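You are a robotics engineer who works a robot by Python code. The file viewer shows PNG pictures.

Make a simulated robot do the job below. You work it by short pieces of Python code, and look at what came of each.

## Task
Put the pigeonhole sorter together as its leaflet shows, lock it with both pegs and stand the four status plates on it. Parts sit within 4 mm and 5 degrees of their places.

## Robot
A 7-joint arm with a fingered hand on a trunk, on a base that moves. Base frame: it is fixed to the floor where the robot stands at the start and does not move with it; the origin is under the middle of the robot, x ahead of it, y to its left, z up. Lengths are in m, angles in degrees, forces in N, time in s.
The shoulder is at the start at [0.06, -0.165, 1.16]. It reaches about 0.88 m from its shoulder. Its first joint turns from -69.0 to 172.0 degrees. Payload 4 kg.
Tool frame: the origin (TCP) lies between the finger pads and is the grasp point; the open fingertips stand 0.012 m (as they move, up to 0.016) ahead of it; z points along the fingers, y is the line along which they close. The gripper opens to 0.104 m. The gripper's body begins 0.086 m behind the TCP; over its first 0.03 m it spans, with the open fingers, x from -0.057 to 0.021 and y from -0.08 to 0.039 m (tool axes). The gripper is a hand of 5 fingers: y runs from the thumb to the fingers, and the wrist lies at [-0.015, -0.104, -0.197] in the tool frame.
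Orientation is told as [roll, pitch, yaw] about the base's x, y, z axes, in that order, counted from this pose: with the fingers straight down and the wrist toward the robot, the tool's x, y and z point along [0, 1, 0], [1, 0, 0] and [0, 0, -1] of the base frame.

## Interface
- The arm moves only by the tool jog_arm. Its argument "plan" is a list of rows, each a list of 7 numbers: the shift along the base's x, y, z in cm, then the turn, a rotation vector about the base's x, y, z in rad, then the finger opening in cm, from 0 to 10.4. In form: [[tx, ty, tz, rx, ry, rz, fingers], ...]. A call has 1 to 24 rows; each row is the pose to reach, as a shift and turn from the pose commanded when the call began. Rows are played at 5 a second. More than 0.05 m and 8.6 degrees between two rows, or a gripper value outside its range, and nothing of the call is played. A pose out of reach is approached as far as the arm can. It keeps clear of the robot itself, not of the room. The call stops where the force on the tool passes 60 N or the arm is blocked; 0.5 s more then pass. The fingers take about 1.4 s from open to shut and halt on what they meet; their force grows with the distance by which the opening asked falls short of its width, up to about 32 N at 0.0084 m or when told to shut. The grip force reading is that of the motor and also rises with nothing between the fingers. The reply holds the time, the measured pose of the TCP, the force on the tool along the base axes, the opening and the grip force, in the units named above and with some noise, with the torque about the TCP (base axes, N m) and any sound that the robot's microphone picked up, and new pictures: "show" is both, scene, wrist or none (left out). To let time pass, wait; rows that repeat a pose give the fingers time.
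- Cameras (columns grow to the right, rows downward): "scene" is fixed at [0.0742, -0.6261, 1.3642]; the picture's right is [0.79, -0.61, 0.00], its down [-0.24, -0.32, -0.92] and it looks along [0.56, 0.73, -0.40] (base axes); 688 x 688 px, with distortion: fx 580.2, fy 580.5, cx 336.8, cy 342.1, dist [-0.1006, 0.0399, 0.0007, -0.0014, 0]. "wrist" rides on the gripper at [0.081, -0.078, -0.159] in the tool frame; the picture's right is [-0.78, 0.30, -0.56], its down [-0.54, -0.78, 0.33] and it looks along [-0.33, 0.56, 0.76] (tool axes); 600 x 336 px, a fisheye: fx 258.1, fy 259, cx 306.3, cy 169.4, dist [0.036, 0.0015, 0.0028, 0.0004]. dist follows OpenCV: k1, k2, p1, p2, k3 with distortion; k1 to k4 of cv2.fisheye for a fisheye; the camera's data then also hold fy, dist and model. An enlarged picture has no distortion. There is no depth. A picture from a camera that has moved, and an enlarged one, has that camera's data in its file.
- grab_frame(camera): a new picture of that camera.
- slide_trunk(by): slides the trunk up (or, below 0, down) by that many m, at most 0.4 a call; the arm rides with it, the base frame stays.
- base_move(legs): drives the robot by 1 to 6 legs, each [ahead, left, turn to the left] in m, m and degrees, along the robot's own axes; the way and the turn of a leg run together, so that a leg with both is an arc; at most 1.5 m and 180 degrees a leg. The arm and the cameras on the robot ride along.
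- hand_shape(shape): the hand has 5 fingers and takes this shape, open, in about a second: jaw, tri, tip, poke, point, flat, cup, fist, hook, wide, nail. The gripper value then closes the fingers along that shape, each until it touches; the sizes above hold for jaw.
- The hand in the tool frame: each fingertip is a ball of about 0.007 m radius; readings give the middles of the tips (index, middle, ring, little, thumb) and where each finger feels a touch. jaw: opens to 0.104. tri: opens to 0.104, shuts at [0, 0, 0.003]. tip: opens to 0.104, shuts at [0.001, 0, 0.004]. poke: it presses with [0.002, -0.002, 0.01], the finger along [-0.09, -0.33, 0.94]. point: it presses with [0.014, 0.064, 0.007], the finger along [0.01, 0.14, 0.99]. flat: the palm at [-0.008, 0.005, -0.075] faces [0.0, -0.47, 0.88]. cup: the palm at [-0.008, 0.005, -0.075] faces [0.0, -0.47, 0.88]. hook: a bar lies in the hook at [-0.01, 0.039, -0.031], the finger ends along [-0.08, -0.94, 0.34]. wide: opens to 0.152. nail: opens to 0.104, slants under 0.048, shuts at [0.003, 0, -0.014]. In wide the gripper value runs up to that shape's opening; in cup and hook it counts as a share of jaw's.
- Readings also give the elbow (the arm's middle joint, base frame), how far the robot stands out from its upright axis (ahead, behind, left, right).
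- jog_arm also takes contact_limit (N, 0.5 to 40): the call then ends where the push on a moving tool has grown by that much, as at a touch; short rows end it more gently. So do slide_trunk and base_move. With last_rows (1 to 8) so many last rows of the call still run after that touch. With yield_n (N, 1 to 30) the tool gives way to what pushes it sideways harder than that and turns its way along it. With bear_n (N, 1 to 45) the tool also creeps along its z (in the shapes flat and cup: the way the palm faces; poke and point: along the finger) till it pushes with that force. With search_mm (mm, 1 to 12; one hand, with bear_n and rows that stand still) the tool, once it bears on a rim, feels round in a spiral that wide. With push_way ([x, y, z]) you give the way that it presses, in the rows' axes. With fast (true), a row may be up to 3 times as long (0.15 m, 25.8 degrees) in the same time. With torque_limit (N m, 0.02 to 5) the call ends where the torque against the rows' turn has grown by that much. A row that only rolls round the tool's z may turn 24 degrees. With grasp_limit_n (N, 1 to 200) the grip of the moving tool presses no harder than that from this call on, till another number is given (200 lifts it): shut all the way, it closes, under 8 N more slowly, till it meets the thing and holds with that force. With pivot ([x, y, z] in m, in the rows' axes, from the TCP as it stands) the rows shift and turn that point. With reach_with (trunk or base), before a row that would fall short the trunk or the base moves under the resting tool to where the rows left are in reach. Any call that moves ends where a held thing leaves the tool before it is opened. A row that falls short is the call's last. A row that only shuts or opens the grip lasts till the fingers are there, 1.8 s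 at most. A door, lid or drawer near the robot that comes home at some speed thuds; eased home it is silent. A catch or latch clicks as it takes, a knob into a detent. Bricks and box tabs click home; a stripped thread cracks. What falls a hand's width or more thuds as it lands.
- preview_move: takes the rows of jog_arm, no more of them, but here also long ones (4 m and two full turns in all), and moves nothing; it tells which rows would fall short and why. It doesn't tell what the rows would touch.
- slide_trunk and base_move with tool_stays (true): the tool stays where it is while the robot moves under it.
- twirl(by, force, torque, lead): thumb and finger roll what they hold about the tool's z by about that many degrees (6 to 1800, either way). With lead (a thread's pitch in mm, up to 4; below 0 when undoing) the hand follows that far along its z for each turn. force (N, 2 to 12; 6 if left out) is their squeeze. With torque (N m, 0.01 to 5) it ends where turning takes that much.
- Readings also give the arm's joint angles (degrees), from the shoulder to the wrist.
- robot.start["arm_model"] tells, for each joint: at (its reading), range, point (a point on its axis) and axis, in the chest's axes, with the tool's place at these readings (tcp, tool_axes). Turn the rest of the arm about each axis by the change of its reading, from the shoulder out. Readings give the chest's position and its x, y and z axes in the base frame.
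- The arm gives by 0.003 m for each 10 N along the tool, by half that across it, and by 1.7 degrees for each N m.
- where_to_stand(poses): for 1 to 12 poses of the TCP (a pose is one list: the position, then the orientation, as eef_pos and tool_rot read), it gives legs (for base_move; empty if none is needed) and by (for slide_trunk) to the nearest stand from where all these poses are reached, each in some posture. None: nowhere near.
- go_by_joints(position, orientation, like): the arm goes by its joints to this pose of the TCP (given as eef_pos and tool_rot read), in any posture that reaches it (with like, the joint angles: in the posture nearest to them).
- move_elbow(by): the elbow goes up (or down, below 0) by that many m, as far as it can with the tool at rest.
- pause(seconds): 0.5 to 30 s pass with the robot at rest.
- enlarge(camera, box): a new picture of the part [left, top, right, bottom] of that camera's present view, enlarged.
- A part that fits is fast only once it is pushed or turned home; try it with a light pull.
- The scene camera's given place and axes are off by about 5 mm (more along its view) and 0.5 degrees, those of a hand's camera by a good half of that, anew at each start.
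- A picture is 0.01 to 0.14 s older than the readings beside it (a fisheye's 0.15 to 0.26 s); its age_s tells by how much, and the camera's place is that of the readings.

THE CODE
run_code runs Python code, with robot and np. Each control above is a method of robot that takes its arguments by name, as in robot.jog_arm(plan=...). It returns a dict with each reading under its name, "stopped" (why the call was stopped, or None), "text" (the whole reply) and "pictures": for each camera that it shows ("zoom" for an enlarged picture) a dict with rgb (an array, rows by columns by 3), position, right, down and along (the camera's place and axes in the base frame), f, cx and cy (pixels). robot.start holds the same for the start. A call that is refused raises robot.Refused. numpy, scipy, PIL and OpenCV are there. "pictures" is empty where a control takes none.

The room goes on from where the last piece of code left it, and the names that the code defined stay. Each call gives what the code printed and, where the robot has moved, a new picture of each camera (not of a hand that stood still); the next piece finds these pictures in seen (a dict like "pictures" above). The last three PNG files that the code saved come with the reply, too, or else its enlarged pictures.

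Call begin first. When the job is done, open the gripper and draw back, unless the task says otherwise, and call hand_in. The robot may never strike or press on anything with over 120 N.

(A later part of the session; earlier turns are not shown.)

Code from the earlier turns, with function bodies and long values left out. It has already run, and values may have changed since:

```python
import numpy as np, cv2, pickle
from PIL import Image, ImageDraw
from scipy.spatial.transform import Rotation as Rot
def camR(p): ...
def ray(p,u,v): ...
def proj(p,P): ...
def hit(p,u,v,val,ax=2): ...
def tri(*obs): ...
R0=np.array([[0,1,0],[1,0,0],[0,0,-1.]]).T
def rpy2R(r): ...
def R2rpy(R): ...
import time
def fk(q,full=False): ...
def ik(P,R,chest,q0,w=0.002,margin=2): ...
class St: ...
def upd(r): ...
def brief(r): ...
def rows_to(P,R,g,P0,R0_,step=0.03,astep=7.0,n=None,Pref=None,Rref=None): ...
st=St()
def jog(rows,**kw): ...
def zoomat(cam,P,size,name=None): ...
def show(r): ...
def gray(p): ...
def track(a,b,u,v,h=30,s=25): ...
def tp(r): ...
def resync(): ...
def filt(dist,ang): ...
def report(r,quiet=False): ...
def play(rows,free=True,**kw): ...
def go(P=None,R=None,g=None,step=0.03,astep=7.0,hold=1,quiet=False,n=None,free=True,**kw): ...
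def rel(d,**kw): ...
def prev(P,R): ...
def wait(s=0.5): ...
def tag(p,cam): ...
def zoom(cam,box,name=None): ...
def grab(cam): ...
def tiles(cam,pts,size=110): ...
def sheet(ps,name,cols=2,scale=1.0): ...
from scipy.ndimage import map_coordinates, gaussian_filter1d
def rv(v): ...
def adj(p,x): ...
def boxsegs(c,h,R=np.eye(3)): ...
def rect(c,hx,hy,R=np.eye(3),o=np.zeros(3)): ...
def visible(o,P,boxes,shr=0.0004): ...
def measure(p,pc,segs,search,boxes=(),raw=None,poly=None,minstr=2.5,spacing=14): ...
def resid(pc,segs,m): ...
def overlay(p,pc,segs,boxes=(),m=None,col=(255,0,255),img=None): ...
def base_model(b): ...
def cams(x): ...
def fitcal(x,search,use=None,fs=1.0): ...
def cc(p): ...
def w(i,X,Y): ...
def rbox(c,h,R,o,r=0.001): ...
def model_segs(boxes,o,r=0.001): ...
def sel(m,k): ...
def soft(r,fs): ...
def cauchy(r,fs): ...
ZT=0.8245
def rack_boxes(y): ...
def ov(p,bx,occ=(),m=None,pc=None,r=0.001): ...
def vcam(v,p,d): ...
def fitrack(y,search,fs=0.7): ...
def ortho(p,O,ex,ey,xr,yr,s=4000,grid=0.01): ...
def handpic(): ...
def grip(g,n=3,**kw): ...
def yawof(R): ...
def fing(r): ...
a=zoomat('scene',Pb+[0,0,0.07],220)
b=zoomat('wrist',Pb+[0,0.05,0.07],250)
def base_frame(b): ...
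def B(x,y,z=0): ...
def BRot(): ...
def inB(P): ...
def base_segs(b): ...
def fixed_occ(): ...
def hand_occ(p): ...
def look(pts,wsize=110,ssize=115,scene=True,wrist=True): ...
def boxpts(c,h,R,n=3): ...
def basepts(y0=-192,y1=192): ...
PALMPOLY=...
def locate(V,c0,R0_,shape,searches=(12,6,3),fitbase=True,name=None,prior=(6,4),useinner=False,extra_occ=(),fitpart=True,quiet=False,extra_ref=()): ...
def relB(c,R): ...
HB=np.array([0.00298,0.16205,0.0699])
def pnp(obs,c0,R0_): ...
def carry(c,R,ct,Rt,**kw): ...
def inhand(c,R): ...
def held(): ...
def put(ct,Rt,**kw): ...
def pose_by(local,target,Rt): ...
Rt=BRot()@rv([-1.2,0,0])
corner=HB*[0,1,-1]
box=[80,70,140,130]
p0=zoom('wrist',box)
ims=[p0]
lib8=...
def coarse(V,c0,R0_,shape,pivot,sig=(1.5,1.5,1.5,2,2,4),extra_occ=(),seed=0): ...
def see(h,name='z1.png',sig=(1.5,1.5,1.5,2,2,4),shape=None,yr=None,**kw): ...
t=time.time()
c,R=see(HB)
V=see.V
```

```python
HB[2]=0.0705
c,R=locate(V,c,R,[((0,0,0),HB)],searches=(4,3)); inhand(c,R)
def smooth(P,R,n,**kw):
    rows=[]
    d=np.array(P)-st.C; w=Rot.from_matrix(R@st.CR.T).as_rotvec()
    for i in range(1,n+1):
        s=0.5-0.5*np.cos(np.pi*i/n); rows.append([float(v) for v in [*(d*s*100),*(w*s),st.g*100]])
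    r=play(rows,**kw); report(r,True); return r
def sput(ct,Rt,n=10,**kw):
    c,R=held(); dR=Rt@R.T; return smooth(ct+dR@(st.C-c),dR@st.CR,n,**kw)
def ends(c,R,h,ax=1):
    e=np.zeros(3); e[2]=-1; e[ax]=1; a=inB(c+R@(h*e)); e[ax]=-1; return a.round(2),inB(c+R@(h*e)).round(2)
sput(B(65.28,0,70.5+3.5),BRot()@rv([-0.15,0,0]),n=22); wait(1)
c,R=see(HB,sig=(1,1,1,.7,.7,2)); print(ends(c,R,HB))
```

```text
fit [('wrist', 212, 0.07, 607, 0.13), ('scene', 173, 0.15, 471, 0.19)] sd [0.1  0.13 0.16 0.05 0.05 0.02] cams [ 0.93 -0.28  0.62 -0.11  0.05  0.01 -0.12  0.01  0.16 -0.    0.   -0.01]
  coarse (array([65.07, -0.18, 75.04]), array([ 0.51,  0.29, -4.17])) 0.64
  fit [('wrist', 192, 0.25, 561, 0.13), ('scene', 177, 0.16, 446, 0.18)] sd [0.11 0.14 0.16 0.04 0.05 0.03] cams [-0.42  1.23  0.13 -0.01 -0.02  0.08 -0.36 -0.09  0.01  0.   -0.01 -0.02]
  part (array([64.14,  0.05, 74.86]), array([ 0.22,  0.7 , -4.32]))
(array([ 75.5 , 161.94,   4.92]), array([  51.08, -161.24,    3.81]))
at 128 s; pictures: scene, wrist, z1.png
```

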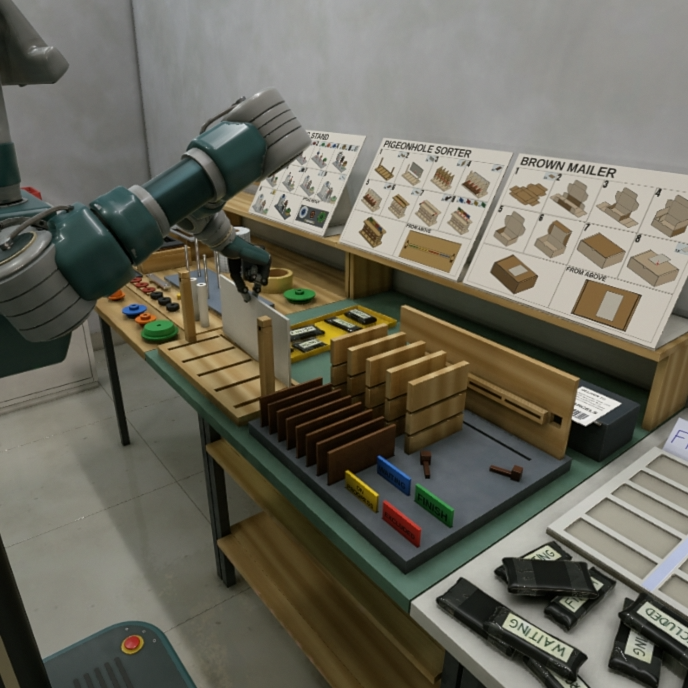

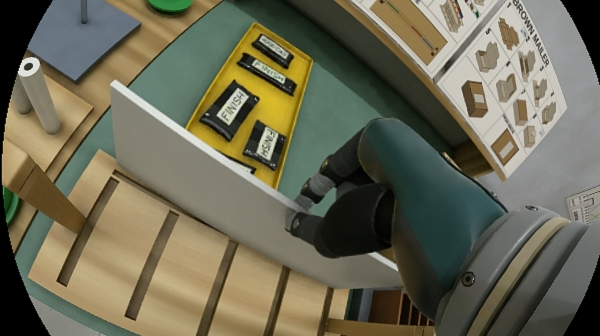

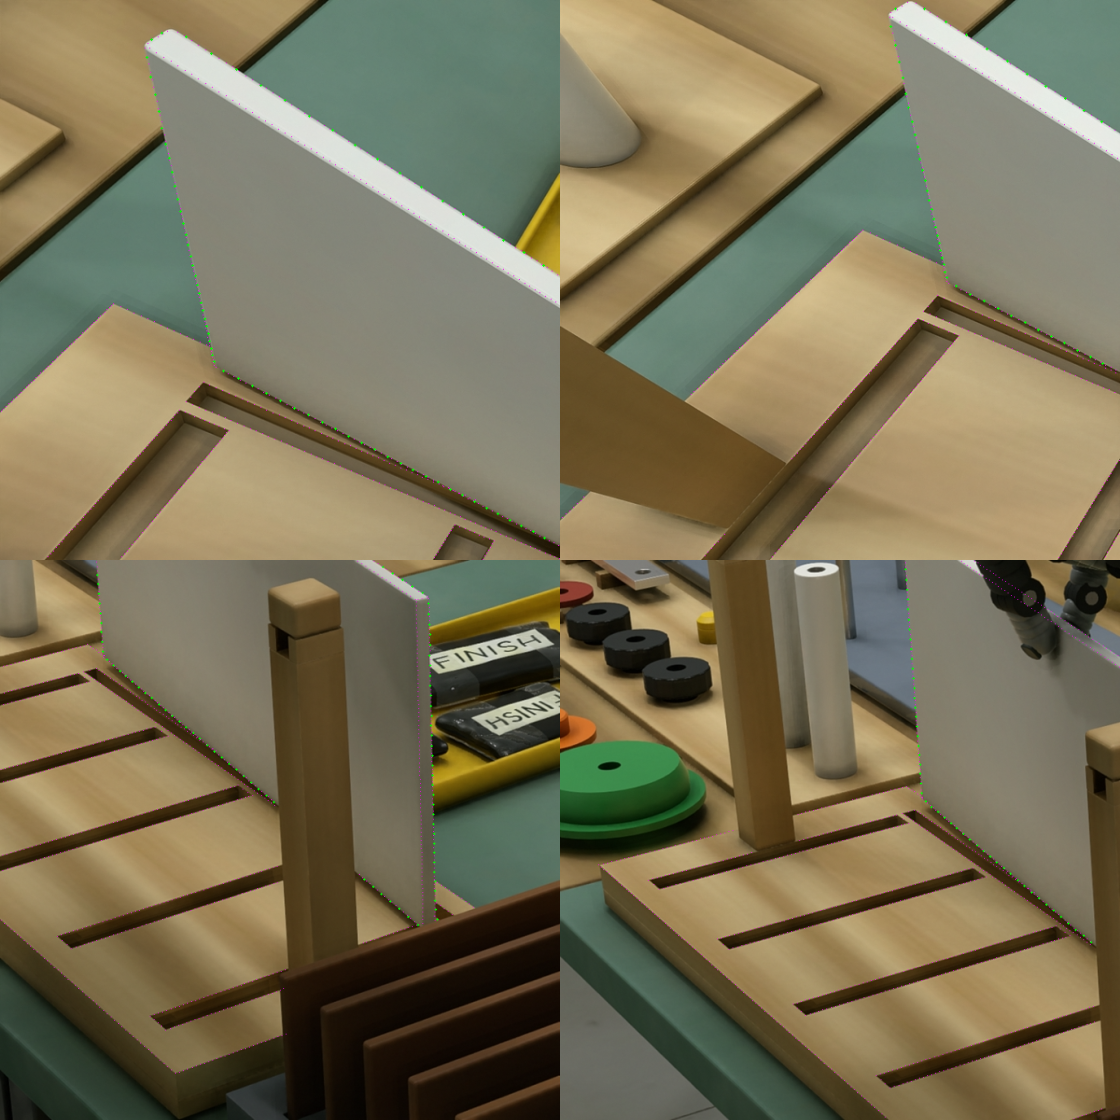

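```python
r=wait(1); fing(r)
box=[80,55,150,125]
def cornerpx():
    p=zoom('wrist',box); I=p['rgb'].astype(int); m=(I.min(2)>175)&(abs(I[...,0]-I[...,2])<25)
    m=cv2.morphologyEx(m.astype(np.uint8),cv2.MORPH_OPEN,np.ones((5,5),np.uint8))
    n,lab,stt,_=cv2.connectedComponentsWithStats(m); k=1+stt[1:,4].argmax(); v,u=np.where(lab==k)
    s=u*0.87+v*0.5; j=s<s.min()+25
    uv=(u[j].mean(),v[j].mean())
    o,d=ray(cc(p),*uv); o=st.CR.T@(o-st.C); d=st.CR.T@d
    o=np.array([0.0805,-0.078,-0.160]); q=o+d*((-0.005-o[2])/d[2]); return np.degrees(np.arctan2(-q[1],q[0])),p
def status(tag_):
    a,p=cornerpx(); print(tag_,'t',st.r['t'],'rel yaw %.2f'%a,'tool yaw %.2f'%R2rpy(st.CR)[2],st.r['fingertips'][0],st.r['fingertips'][4],st.r['grip_force']); return p
p=status('start')
smooth(st.C+[0,0,0.005],st.CR,5); wait(1); status('up')
for i in range(2): play([[0,0,0,0,0,0,0]]*5); wait(0.5); status('null')
for i in range(5): smooth(st.C,rv([0,0,1])@st.CR,8); wait(1); p=status('+1')
Image.fromarray(p['rgb']).resize((300,300)).save('z1.png')
```

```text
w 0.0004 gf 15.8 tips [[0.0026, 0.008, 0.0044], [-0.009, -0.003, -0.0587], [-0.0258, -0.0043, -0.0663], [-0.0363, -0.005, -0.071], [0.0023, -0.0069, 0.0025]] [] meanF [0.17, -0.21, -2.17] M [0.02, 0.0, 0.01]
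start t 129.3 rel yaw -0.93 tool yaw -4.26 [0.0026, 0.008, 0.0044] [0.0023, -0.0069, 0.0025] 15.8
up t 131.7 rel yaw -1.00 tool yaw -4.26 [0.0026, 0.008, 0.0044] [0.0023, -0.0069, 0.0025] 15.9
null t 133.2 rel yaw 0.31 tool yaw -4.26 [0.0026, 0.008, 0.0044] [0.0023, -0.0069, 0.0025] 15.7
null t 134.8 rel yaw 0.37 tool yaw -4.26 [0.0026, 0.008, 0.0044] [0.0023, -0.0069, 0.0025] 15.9
+1 t 137.5 rel yaw -0.06 tool yaw -3.27 [0.0026, 0.008, 0.0044] [0.0023, -0.0069, 0.0025] 16.1
+1 t 140.4 rel yaw -0.15 tool yaw -2.27 [0.0026, 0.008, 0.0044] [0.0023, -0.0069, 0.0025] 15.7
+1 t 143.3 rel yaw 0.17 tool yaw -1.28 [0.0021, 0.0076, 0.004] [0.0023, -0.0069, 0.0025] 16.2
+1 t 146.2 rel yaw 0.16 tool yaw -0.28 [0.0016, 0.0074, 0.0038] [0.0023, -0.0069, 0.0025] 16.5
+1 t 148.9 rel yaw -0.23 tool yaw 0.73 [0.0021, 0.0071, 0.0035] [0.0023, -0.0069, 0.0025] 15.8
at 149 s; pictures: scene, wrist, z1.png
```

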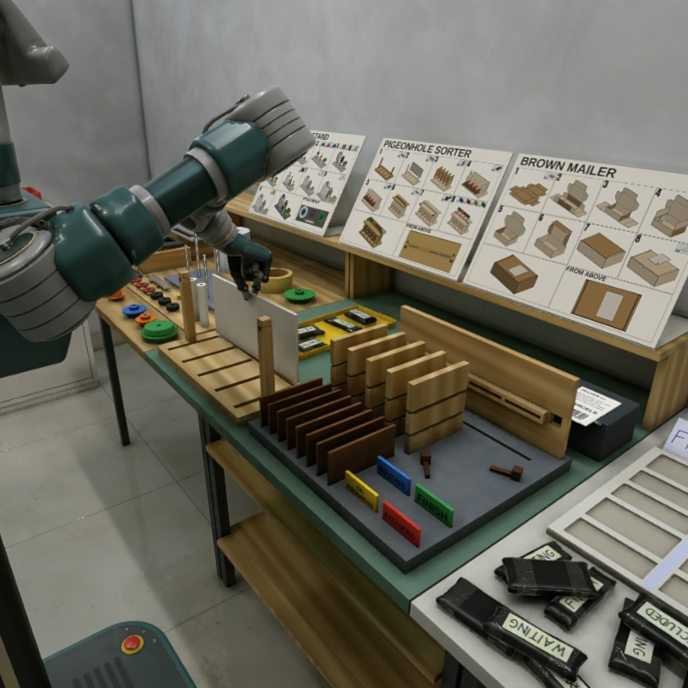

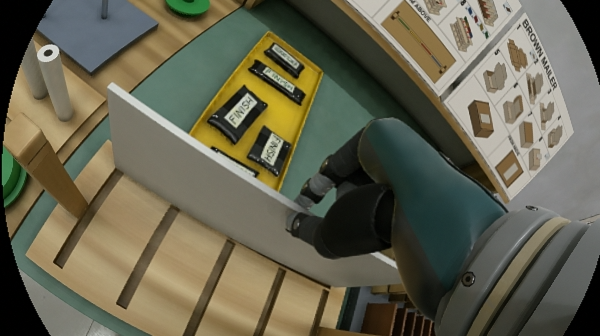

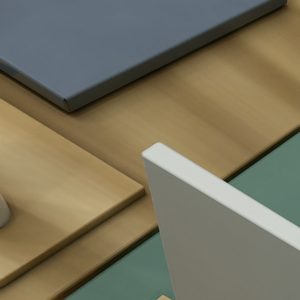

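```python
st.hR=st.CR.T@rv([0,0,0.5])
c,R=see(HB,sig=(1,1,1,.7,.7,1.5)); print(ends(c,R,HB))
def aim_back(z):
    c,R=held(); w=Rot.from_matrix(BRot().T@R).as_rotvec(degrees=True)
    Rt=BRot()@rv([w[0],0,0]); sput(pose_by(HB*[0,0,-1],B(65.28,0,z),Rt),Rt,n=10); wait(1)
aim_back(2.5); c,R=see(HB,sig=(1,1,1,.5,.5,1)); print(ends(c,R,HB))
```

```text
coarse (array([64.59,  1.08, 79.75]), array([ 0.85, -0.12,  1.4 ])) 0.69
  fit [('wrist', 149, 0.23, 558, 0.13), ('scene', 189, 0.29, 434, 0.19)] sd [0.11 0.14 0.16 0.05 0.05 0.03] cams [-0.36  1.04 -0.09  0.03  0.01  0.02 -0.47  0.11  0.4  -0.   -0.02 -0.03]
  part (array([63.9 , -0.54, 79.42]), array([-0.23,  0.9 ,  1.89]))
(array([ 57.45, 161.11,   8.31]), array([  68.14, -162.81,    9.55]))
  coarse (array([65.82, -0.83, 72.89]), array([-0.66, -0.11,  0.77])) 0.33
  fit [('wrist', 97, 0.11, 477, 0.12), ('scene', 64, 0.94, 389, 0.15)] sd [0.22 0.31 0.31 0.1  0.11 0.05] cams [-0.15  1.05  0.36  0.01  0.04  0.02 -0.13 -0.05 -0.03  0.   -0.   -0.01]
  part (array([64.26,  1.2 , 72.8 ]), array([-1.68,  0.35, -0.49]))
(array([ 65.21, 161.11,  -2.43]), array([  62.44, -162.84,    7.1 ]))
at 152 s; pictures: scene, wrist, z1.png
```

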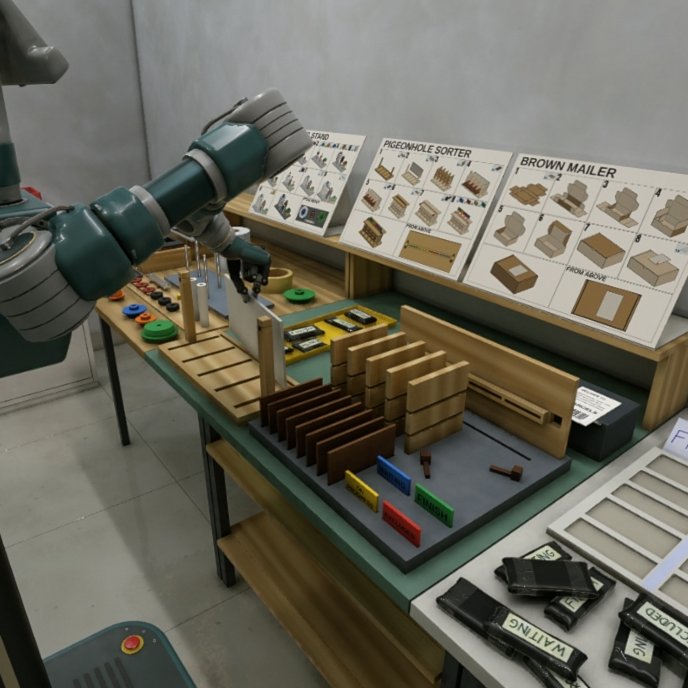

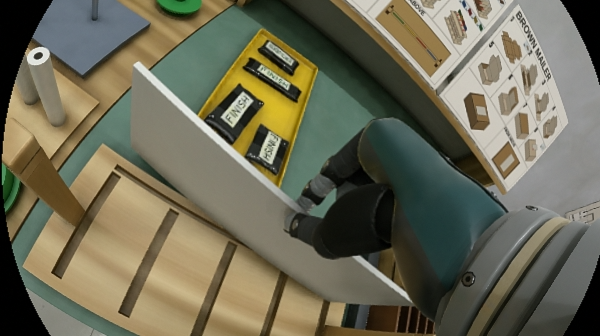

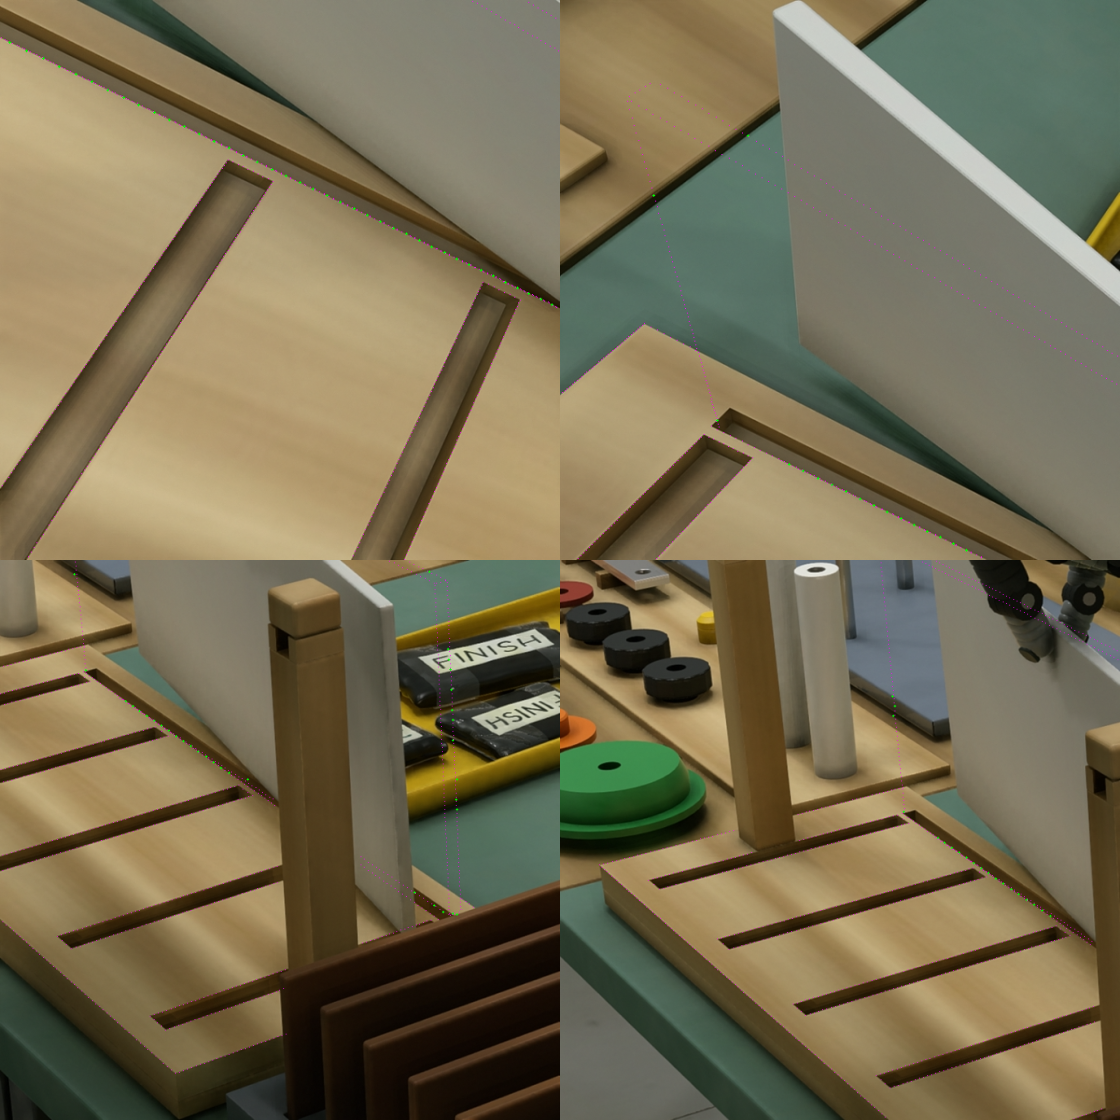

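```python
box=[85,35,185,135]
fing(st.r); status('now')
for F in (12,9,7):
    play([[0,0,0,0,0,0,0]]*4,grasp_limit_n=F); r=wait(1); p=status(F); fing(r)
a=zoomat('scene',st.C,70); b=zoomat('wrist',st.C,100); sheet([a,b],'z1.png')
```

```text
w 0.0011 gf 15.7 tips [[0.0006, 0.0073, 0.004], [-0.009, -0.003, -0.0587], [-0.0258, -0.0043, -0.0663], [-0.0363, -0.005, -0.071], [0.003, -0.0082, 0.0027]] [] meanF [-0.02, 0.17, -1.88] M [-0.01, -0.04, -0.01]
now t 152.2 rel yaw -9.29 tool yaw -1.19 [0.0006, 0.0073, 0.004] [0.003, -0.0082, 0.0027] 15.7
Traceback (most recent call last):
  File "code40", line 5, in <module>
    play([[0,0,0,0,0,0,0]]*4,grasp_limit_n=F); r=wait(1); p=status(F); fing(r)
                                                            ~~~~~~^^^
  File "code38", line 13, in status
    a,p=cornerpx(); print(tag_,'t',st.r['t'],'rel yaw %.2f'%a,'tool yaw %.2f'%R2rpy(st.CR)[2],st.r['fingertips'][0],st.r['fingertips'][4],st.r['grip_force']); return p
        ~~~~~~~~^^
  File "code38", line 7, in cornerpx
    n,lab,stt,_=cv2.connectedComponentsWithStats(m); k=1+stt[1:,4].argmax(); v,u=np.where(lab==k)
                                                         ~~~~~~~~~~~~~~~~^^
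ValueError: attempt to get argmax of an empty sequence
at 154 s; pictures: scene, wrist, 471_zoom.png, 474_zoom.png
```

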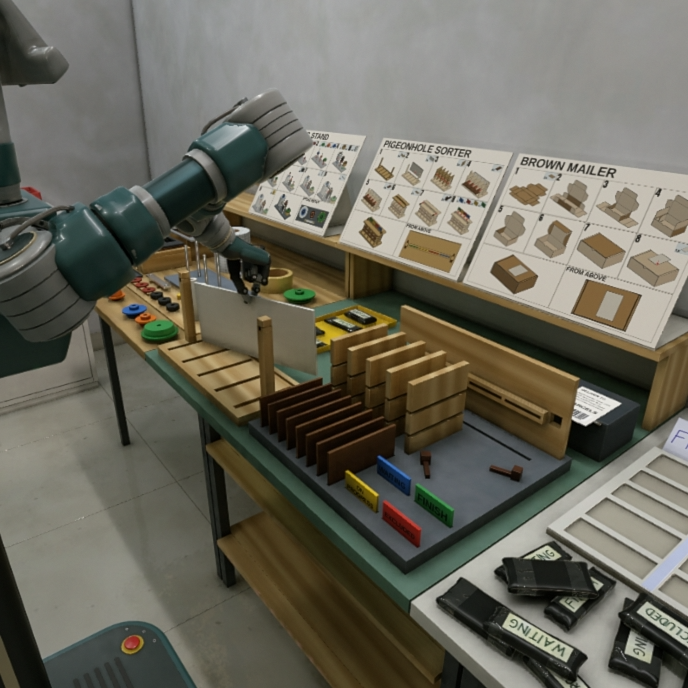

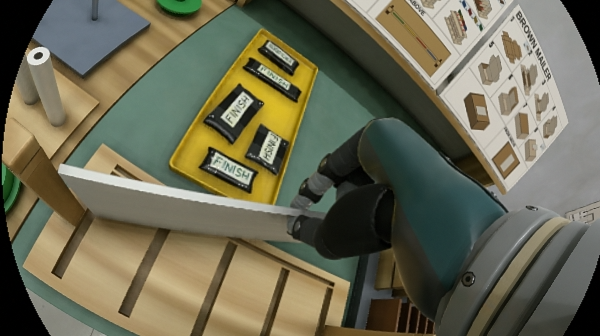

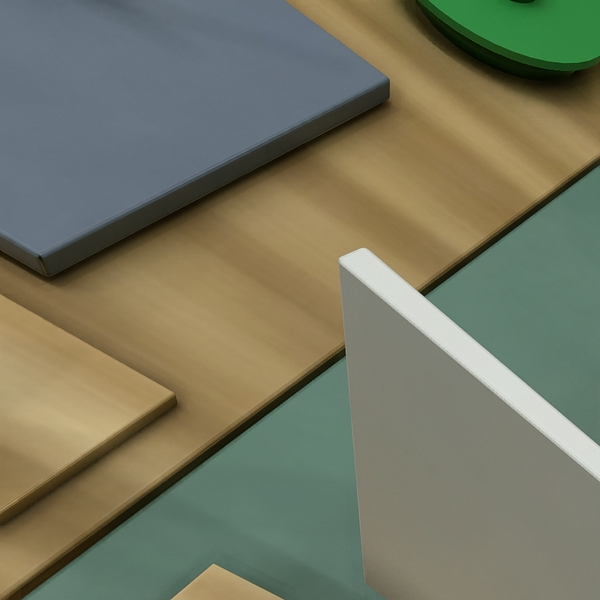

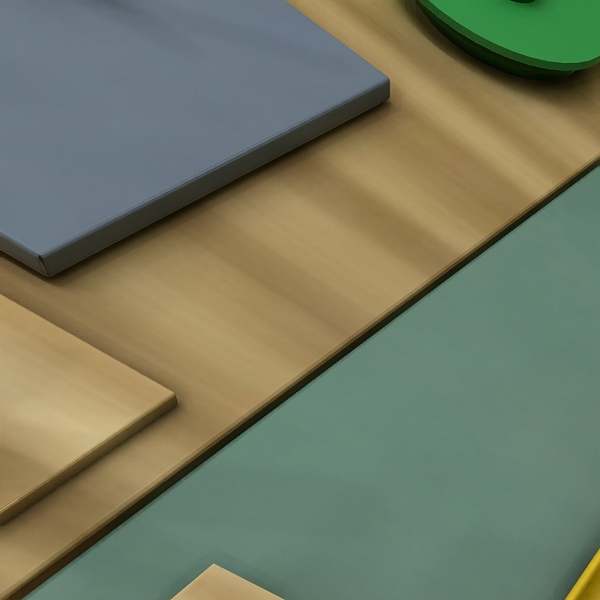

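```python
print(st.log[-1]); print(st.r['text'])
def relyaw():
    p=grab('wrist'); I=p['rgb'].astype(int)
    # fit the panel's white top edge by trying yaw angles
    o=np.array([0.0805,-0.078,-0.160]); pc=cc(p); best=[]
    g=cv2.GaussianBlur(p['rgb'].min(2).astype(np.float32),(0,0),0.7)
    Rt=camR(pc).T@Rot.from_rotvec(np.radians([38.6,-38.5,-143.6])).as_matrix(); Ct=p['position']-Rt@np.array([0.0805,-0.078,-0.160])
    A=np.arange(-30,30,0.1); s=np.linspace(0.04,0.155,30)
    for a in A:
        Q=np.c_[s*np.cos(np.radians(a)),-s*np.sin(np.radians(a)),0*s-0.005]@Rt.T+Ct; uv=proj(pc,Q)
        best.append(map_coordinates(g,[uv[:,1],uv[:,0]],order=1).mean())
    best=np.array(best); k=best>best.max()-8
    return A[k].mean()
for i in range(4):
    r=wait(0.5); print(r['t'],round(relyaw(),2),r['fingertips'][0],r['fingertips'][4],r['grip_force'],r['mean force'])
a=zoomat('scene',st.C,70); b=zoomat('wrist',st.C,100); sheet([a,b],'z1.png')
```

```text
t: 153.1
eef_pos: [0.6194, 0.3652, 0.964]
tool_rot: [-0.6, -2.3, -1.4]
wrist_force: [0.3, 0.1, -1.5]
mean force: [0.28, -0.08, -1.68]
moment: [0.0, 0.0, -0.01]
grip_width: 0.0017
grip_force: 11.9
shape: tip
fingertips: [[0.0029, 0.0075, 0.0038], [-0.009, -0.003, -0.0587], [-0.0258, -0.0043, -0.0663], [-0.0363, -0.005, -0.071], [0.0024, -0.0092, 0.0029]]
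touch: [[0.0032, 0.0028, 0.0033], -, -, -, [0.0017, -0.0043, 0.0029]]
joint angles: [115.9, 1.0, -115.3, 103.4, 70.3, -70.7, 109.9]
elbow: [0.4902, 0.0677, 1.3017]
joints allow a turn about the tool's z of: [100.0, -60.0]
trunk travel left (down, up): [-0.655, 0.255]
robot x, y, heading: [0.121, 0.2201, 0.2]
stands out: [0.539, 0.24, 0.24, 0.24]
chest position: [0.1231, 0.2191, 1.1587]
chest axes: [[1.0, 0.0037, -0.0029], [-0.0037, 1.0, 0.0005], [0.0029, -0.0005, 1.0]]
t: 154.1
eef_pos: [0.6194, 0.3653, 0.9639]
tool_rot: [-0.6, -2.3, -1.4]
wrist_force: [0.0, 0.3, -1.5]
mean force: [0.04, -0.09, -1.78]
moment: [0.0, 0.02, -0.02]
grip_width: 0.0013
grip_force: 12.4
shape: tip
fingertips: [[0.004, 0.0063, 0.0043], [-0.009, -0.003, -0.0587], [-0.0258, -0.0043, -0.0663], [-0.0363, -0.005, -0.071], [0.0011, -0.0087, 0.003]]
touch: [[0.0028, 0.0019, 0.004], -, -, -, [0.0031, -0.0049, 0.0035]]
joint angles: [115.9, 1.0, -115.3, 103.4, 70.3, -70.7, 109.9]
elbow: [0.4902, 0.0677, 1.3017]
trunk travel left (down, up): [-0.655, 0.255]
robot x, y, heading: [0.121, 0.2201, 0.2]
stands out: [0.539, 0.24, 0.24, 0.24]
chest position: [0.1231, 0.2191, 1.1587]
chest axes: [[1.0, 0.0037, -0.0029], [-0.0037, 1.0, 0.0005], [0.0029, -0.0005, 1.0]]
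154.6 13.9 [0.004, 0.0063, 0.0043] [0.0011, -0.0087, 0.003] 12.3 [-0.17, -0.26, -2.15]
155.1 13.7 [0.0009, 0.0067, 0.004] [0.001, -0.0092, 0.0049] 11.4 [-0.37, -0.18, -1.43]
155.6 -22.9 [0.0009, 0.0067, 0.004] [0.0052, -0.008, 0.0025] 12.2 [-0.1, -0.22, -2.04]
156.2 -19.3 [0.0009, 0.0067, 0.004] [0.0044, -0.009, 0.0035] 12.1 [0.1, -0.06, -1.59]
at 156 s; pictures: scene, wrist, z1.png
```

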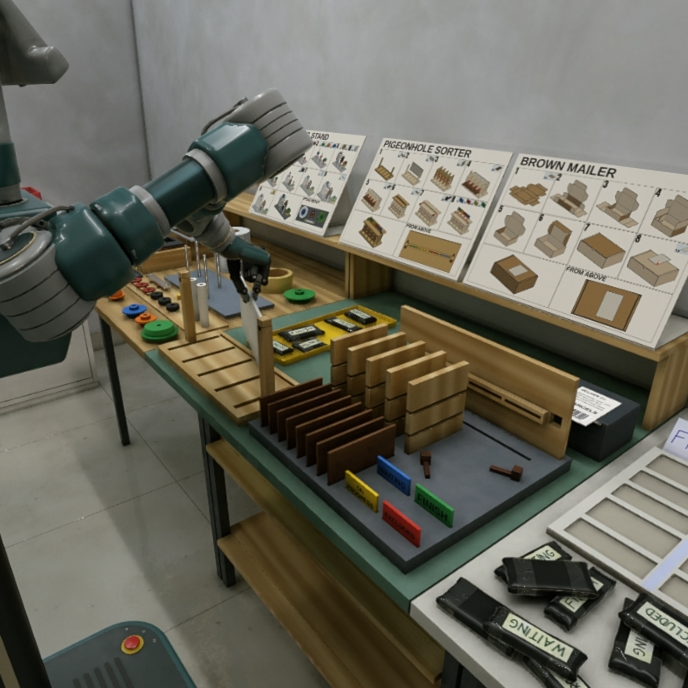

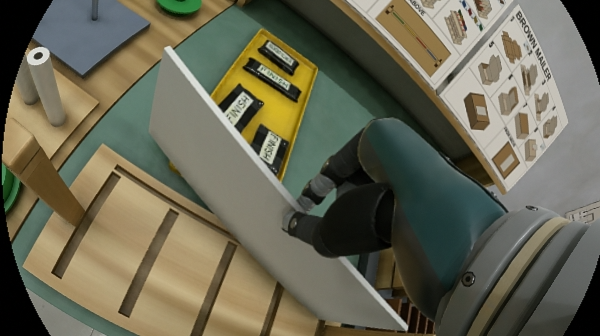

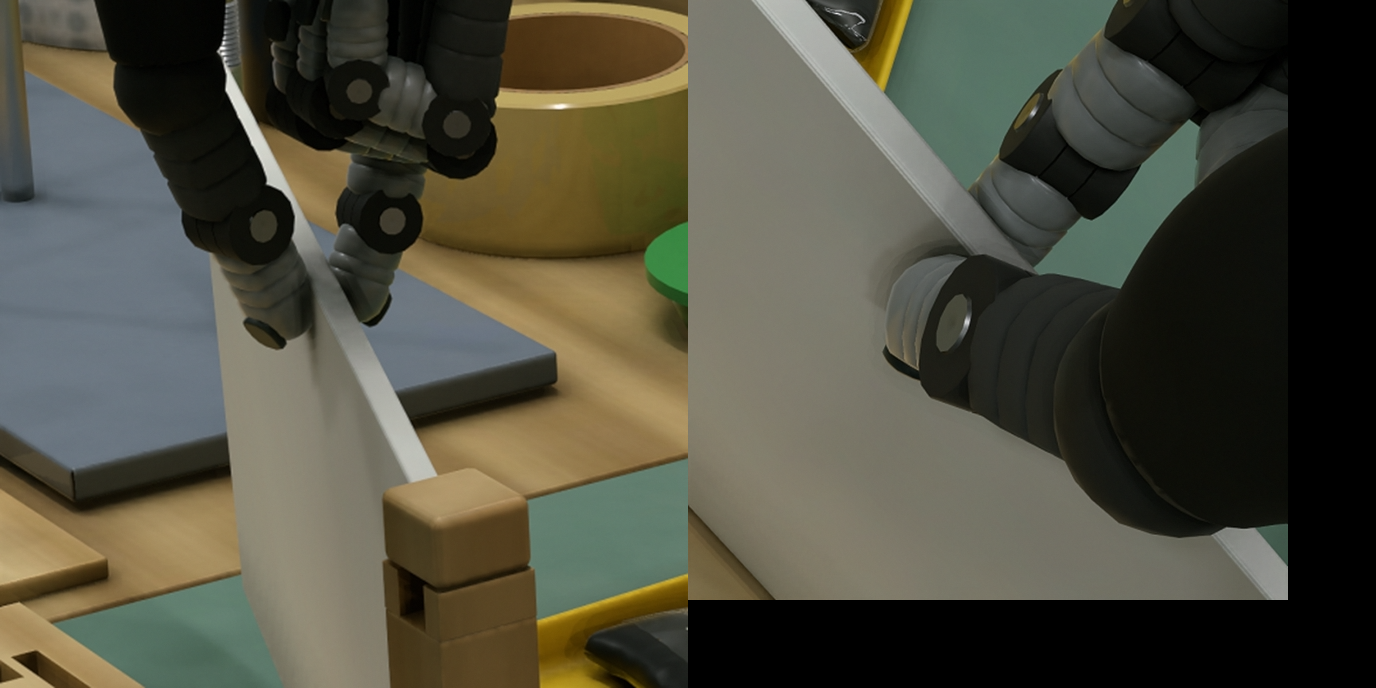

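```python
r=play([[0,0,-0.2,0,0,0,0],[0,0,-0.35,0,0,0,0],[0,0,-0.4,0,0,0,0]],free=False)
for i in range(4):
    r=wait(0.5); print(r['t'],round(relyaw(),2),r['fingertips'][0],r['fingertips'][4],r['grip_force'],r['mean force'])
a=zoomat('scene',st.C+[0,0,-0.06],200); b=zoomat('wrist',st.C,100); sheet([a,b],'z1.png')
```

```text
157.3 -13.85 [0.0009, 0.0067, 0.004] [0.003, -0.0077, 0.0037] 11.8 [0.67, 1.18, 1.97]
157.8 -13.9 [0.0009, 0.0067, 0.004] [0.003, -0.0077, 0.0037] 11.7 [0.55, 1.71, 2.16]
158.3 -13.8 [0.0009, 0.0067, 0.004] [0.003, -0.0077, 0.0037] 11.9 [0.2, 1.46, 2.15]
158.8 -13.8 [0.0009, 0.0067, 0.004] [0.003, -0.0077, 0.0037] 11.8 [0.17, 1.81, 2.45]
at 159 s; pictures: scene, wrist, z1.png
```

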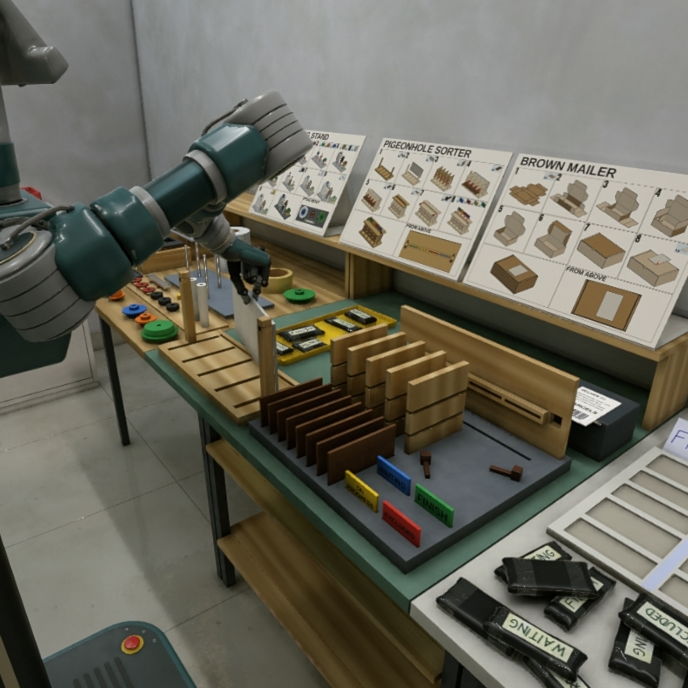

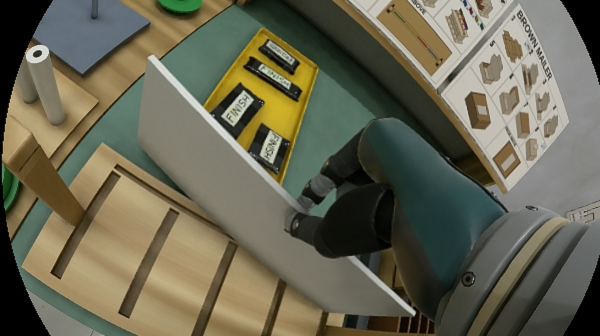

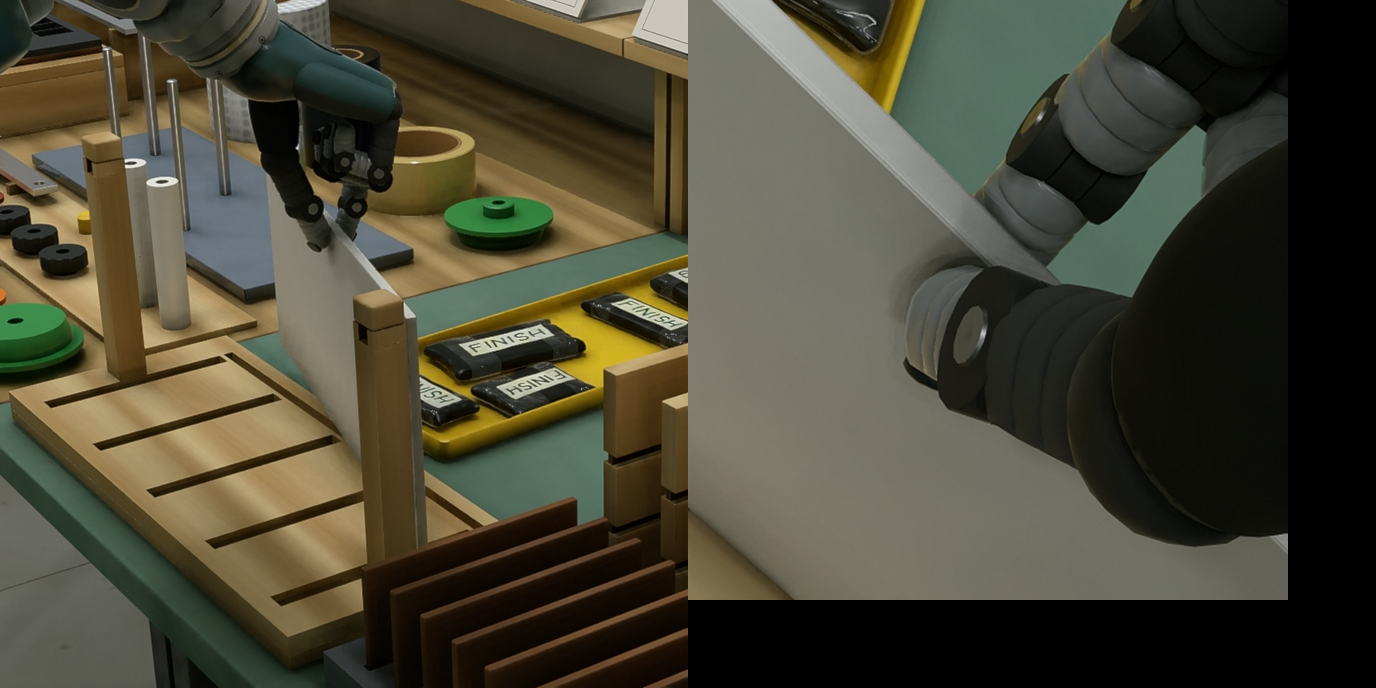

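```python
inhand(np.array([st.C[0],st.C[1],ZT+0.0705]),rv([0,0,-15.2]))
c,R=see(HB,sig=(2,2,.7,.5,1.5,1.5)); print(ends(c,R,HB)); print('up',R[:,2], 'TCP in part',R.T@(st.C-c), R2rpy(st.CR))
```

```text
coarse (array([65.79,  1.03, 70.73]), array([  0.12,  -0.28, -14.65])) 0.69
  fit [('wrist', 232, 0.19, 537, 0.13), ('scene', 118, 0.25, 498, 0.18)] sd [0.12 0.13 0.15 0.06 0.06 0.03] cams [-0.73  0.12  0.46 -0.08  0.07 -0.    0.14 -0.16 -0.13  0.    0.01 -0.01]
  part (array([65.12,  0.47, 71.13]), array([ -0.07,  -0.24, -14.35]))
(array([105.55, 157.34,   0.52]), array([  25.25, -156.65,    0.74]))
up [-0.0039  0.0018  1.    ] TCP in part [-0.0004 -0.0018  0.0636] [-0.3527 -2.2452 -1.1923]
at 159 s; pictures: z1.png
```

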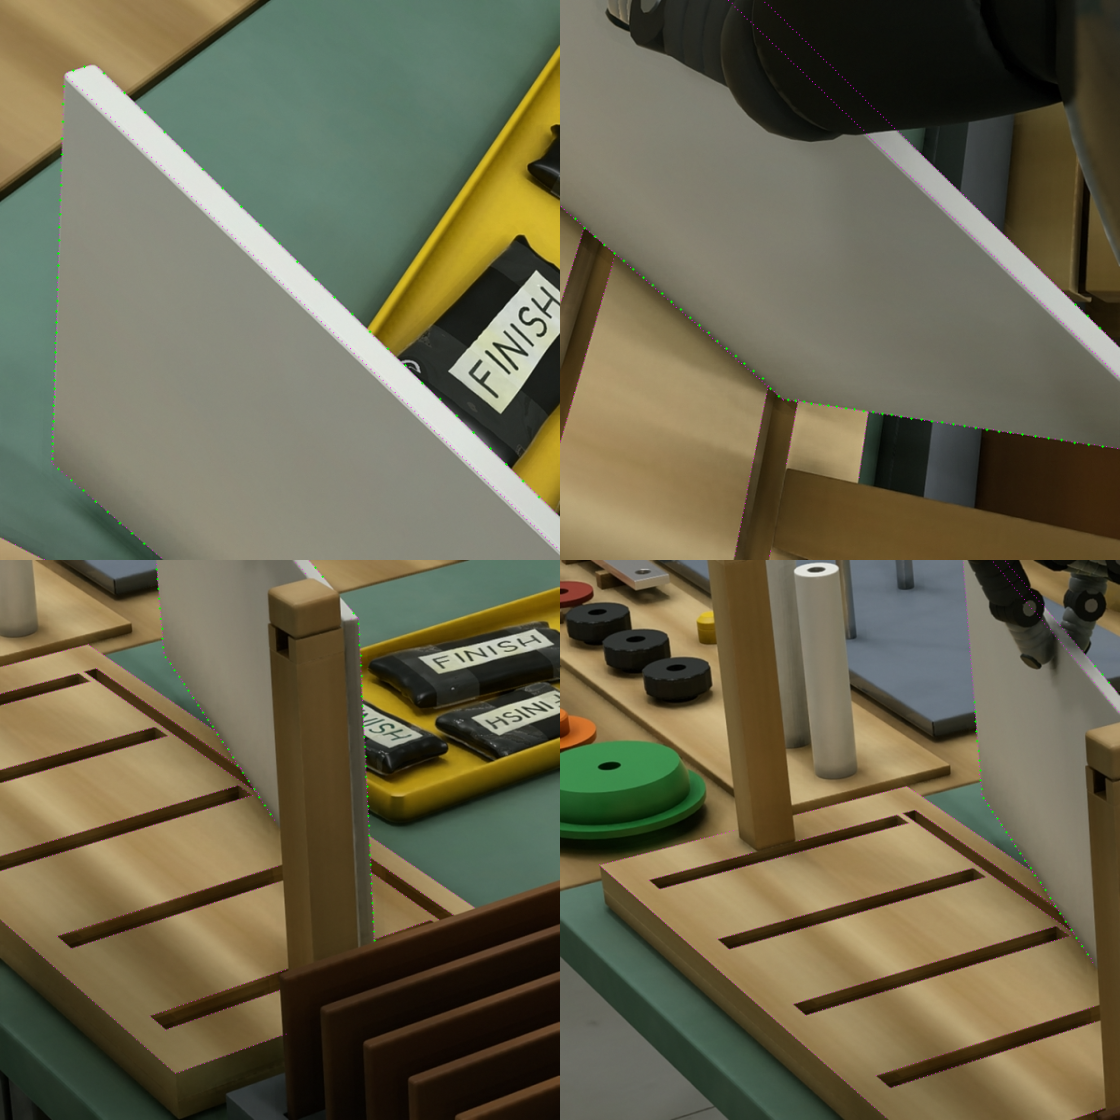

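```python
r=play([[0,0,0.06,0,0,0,0]]*2,free=False); r=wait(0.5); fing(r)
for g in (0.004,0.0075,0.011,0.015):
    r=grip(g,n=2); r=wait(0.5); print(g,round(relyaw(),2),[l for l in r['text'].split('\n') if l.startswith('touch')]); fing(r)
r=wait(1)
c,R=see(HB,sig=None); print('up',R[:,2])
a=zoomat('scene',st.C,60); b=zoomat('wrist',st.C,100); sheet([a,b],'z1.png')
```

```text
w 0.0003 gf 11.4 tips [[0.0009, 0.0067, 0.004], [-0.009, -0.003, -0.0587], [-0.0258, -0.0043, -0.0663], [-0.0363, -0.005, -0.071], [0.0011, -0.0083, 0.0028]] [] meanF [0.1, 0.74, 1.16] M [-0.02, 0.01, -0.03]
0.004 -13.9 ['touch: [[0.0028, 0.0037, 0.0042], -, -, -, [0.0005, -0.0028, 0.0049]]']
  w 0.0038 gf 0.0 tips [[0.002, 0.0103, 0.0042], [-0.009, -0.003, -0.0587], [-0.0258, -0.0043, -0.0663], [-0.0363, -0.005, -0.071], [0.002, -0.0104, 0.0025]] [] meanF [0.24, -0.46, 0.55] M [0.0, 0.01, -0.01]
0.0075 -14.1 ['touch: [[0.0016, 0.0044, 0.0035], -, -, -, -]']
  w 0.0088 gf 0.1 tips [[0.0006, 0.0103, 0.0043], [-0.0089, -0.0042, -0.0475], [-0.0251, -0.0073, -0.0552], [-0.0369, -0.0079, -0.0623], [0.0001, -0.0125, 0.0026]] [] meanF [-0.13, 0.12, -0.02] M [0.01, -0.02, 0.0]
0.011 -13.0 []
  w 0.0119 gf 0.1 tips [[0.0016, 0.0133, 0.0042], [-0.0089, -0.0042, -0.0475], [-0.0251, -0.0073, -0.0552], [-0.0369, -0.0079, -0.0623], [0.0005, -0.0132, 0.0033]] [] meanF [0.31, -0.24, -0.14] M [0.03, 0.02, 0.02]
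0.015 -12.5 []
  w 0.0155 gf 0.0 tips [[0.0004, 0.0134, 0.0035], [-0.0089, -0.0042, -0.0475], [-0.0251, -0.0073, -0.0552], [-0.0369, -0.0079, -0.0623], [-0.0009, -0.0145, 0.0029]] [] meanF [-0.01, 0.36, 0.15] M [-0.02, 0.02, -0.03]
  fit [('wrist', 219, 0.18, 537, 0.13), ('scene', 120, 0.27, 498, 0.18)] sd [0.12 0.13 0.15 0.06 0.06 0.03] cams [-0.78  0.09  0.48 -0.08  0.07 -0.    0.13 -0.15 -0.12  0.    0.01 -0.01]
  part (array([65.45,  0.37, 71.11]), array([ -0.03,   0.04, -14.34]))
up [0.0008 0.0004 1.    ]
at 166 s; pictures: scene, wrist, z1.png
```

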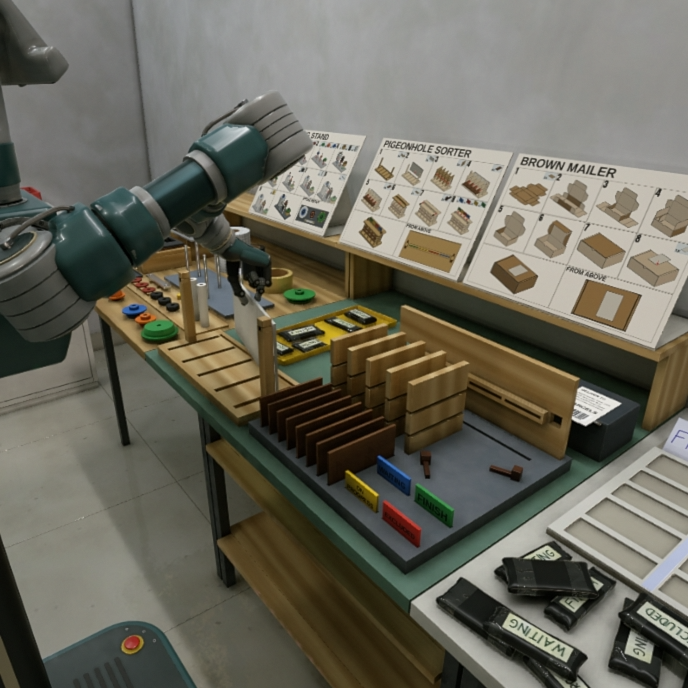

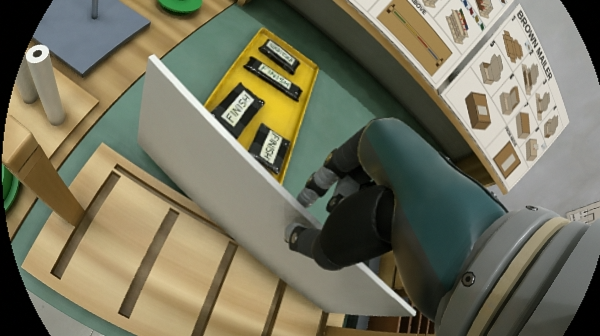

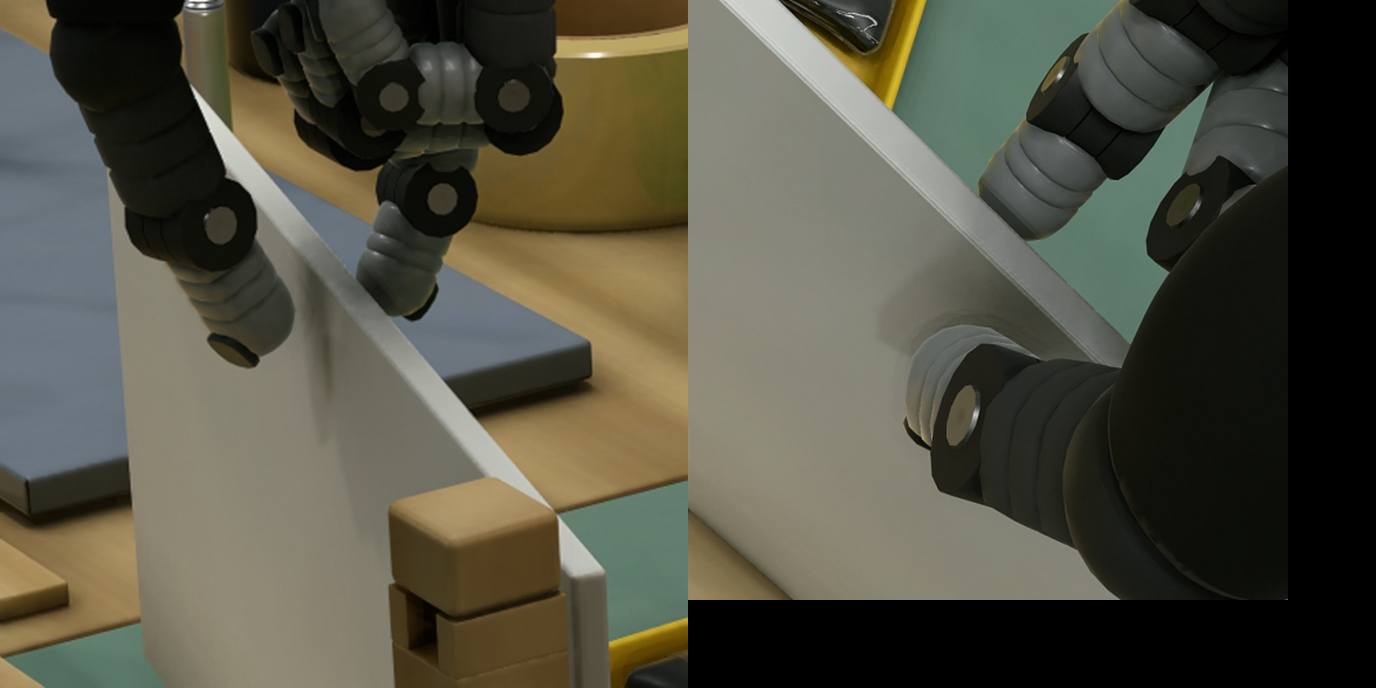

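```python
cP,RP=c.copy(),R.copy()
grip(0.03,n=2); rel([0,0,0.05],step=0.01,quiet=True)
upd(robot.hand_shape(shape='tri')); grip(0.03,n=3)
Rg=rv([0,0,yawof(RP)])@R0; Pg=np.array([cP[0],cP[1],cP[2]+0.0705-0.011])
go(Pg+[0,0,0.04],Rg,step=0.01,astep=4)
go(Pg,Rg,step=0.006,contact_limit=3); r=wait(0.5); fing(r)
print([(RP.T@(st.C+st.CR@np.array(t)-cP)*1000).round(1) for t in r['fingertips']])
a=zoomat('scene',st.C,70); b=zoomat('wrist',st.C,120); sheet([a,b],'z1.png')
```

```text
t 172.8 P [0.6208, 0.3659, 0.9948] rpy [0.0, 0.1, -14.8] F [-0.6, -0.1, -0.4] M [-0.02, -0.02, -0.01] w 0.0299 gf 0.1 q [118.2, -1.4, -112.2, 97.5, 80.5, -78.3, 114.1]   
t 174.8 P [0.6198, 0.3662, 0.9546] rpy [0.0, 0.1, -14.7] F [0.0, 0.0, 0.4] M [-0.02, 0.0, 0.01] w 0.0299 gf 0.0 q [110.2, -1.0, -110.9, 97.8, 72.8, -81.4, 116.2]   
  w 0.0299 gf 0.0 tips [[0.009, 0.0219, 0.0045], [-0.0092, 0.0226, 0.004], [-0.025, -0.0078, -0.0552], [-0.0365, -0.0079, -0.0622], [0.0, -0.0228, 0.0037]] [] meanF [-0.23, 0.15, 0.05] M [0.01, -0.02, 0.02]
[array([21.7,  8.9, 54.9]), array([22.4, -9.3, 55.4]), array([ -8. , -25.1, 114.6]), array([ -8.1, -36.7, 121.6]), array([-23. ,  -0.1,  55.7])]
at 175 s; pictures: scene, wrist, z1.png
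```

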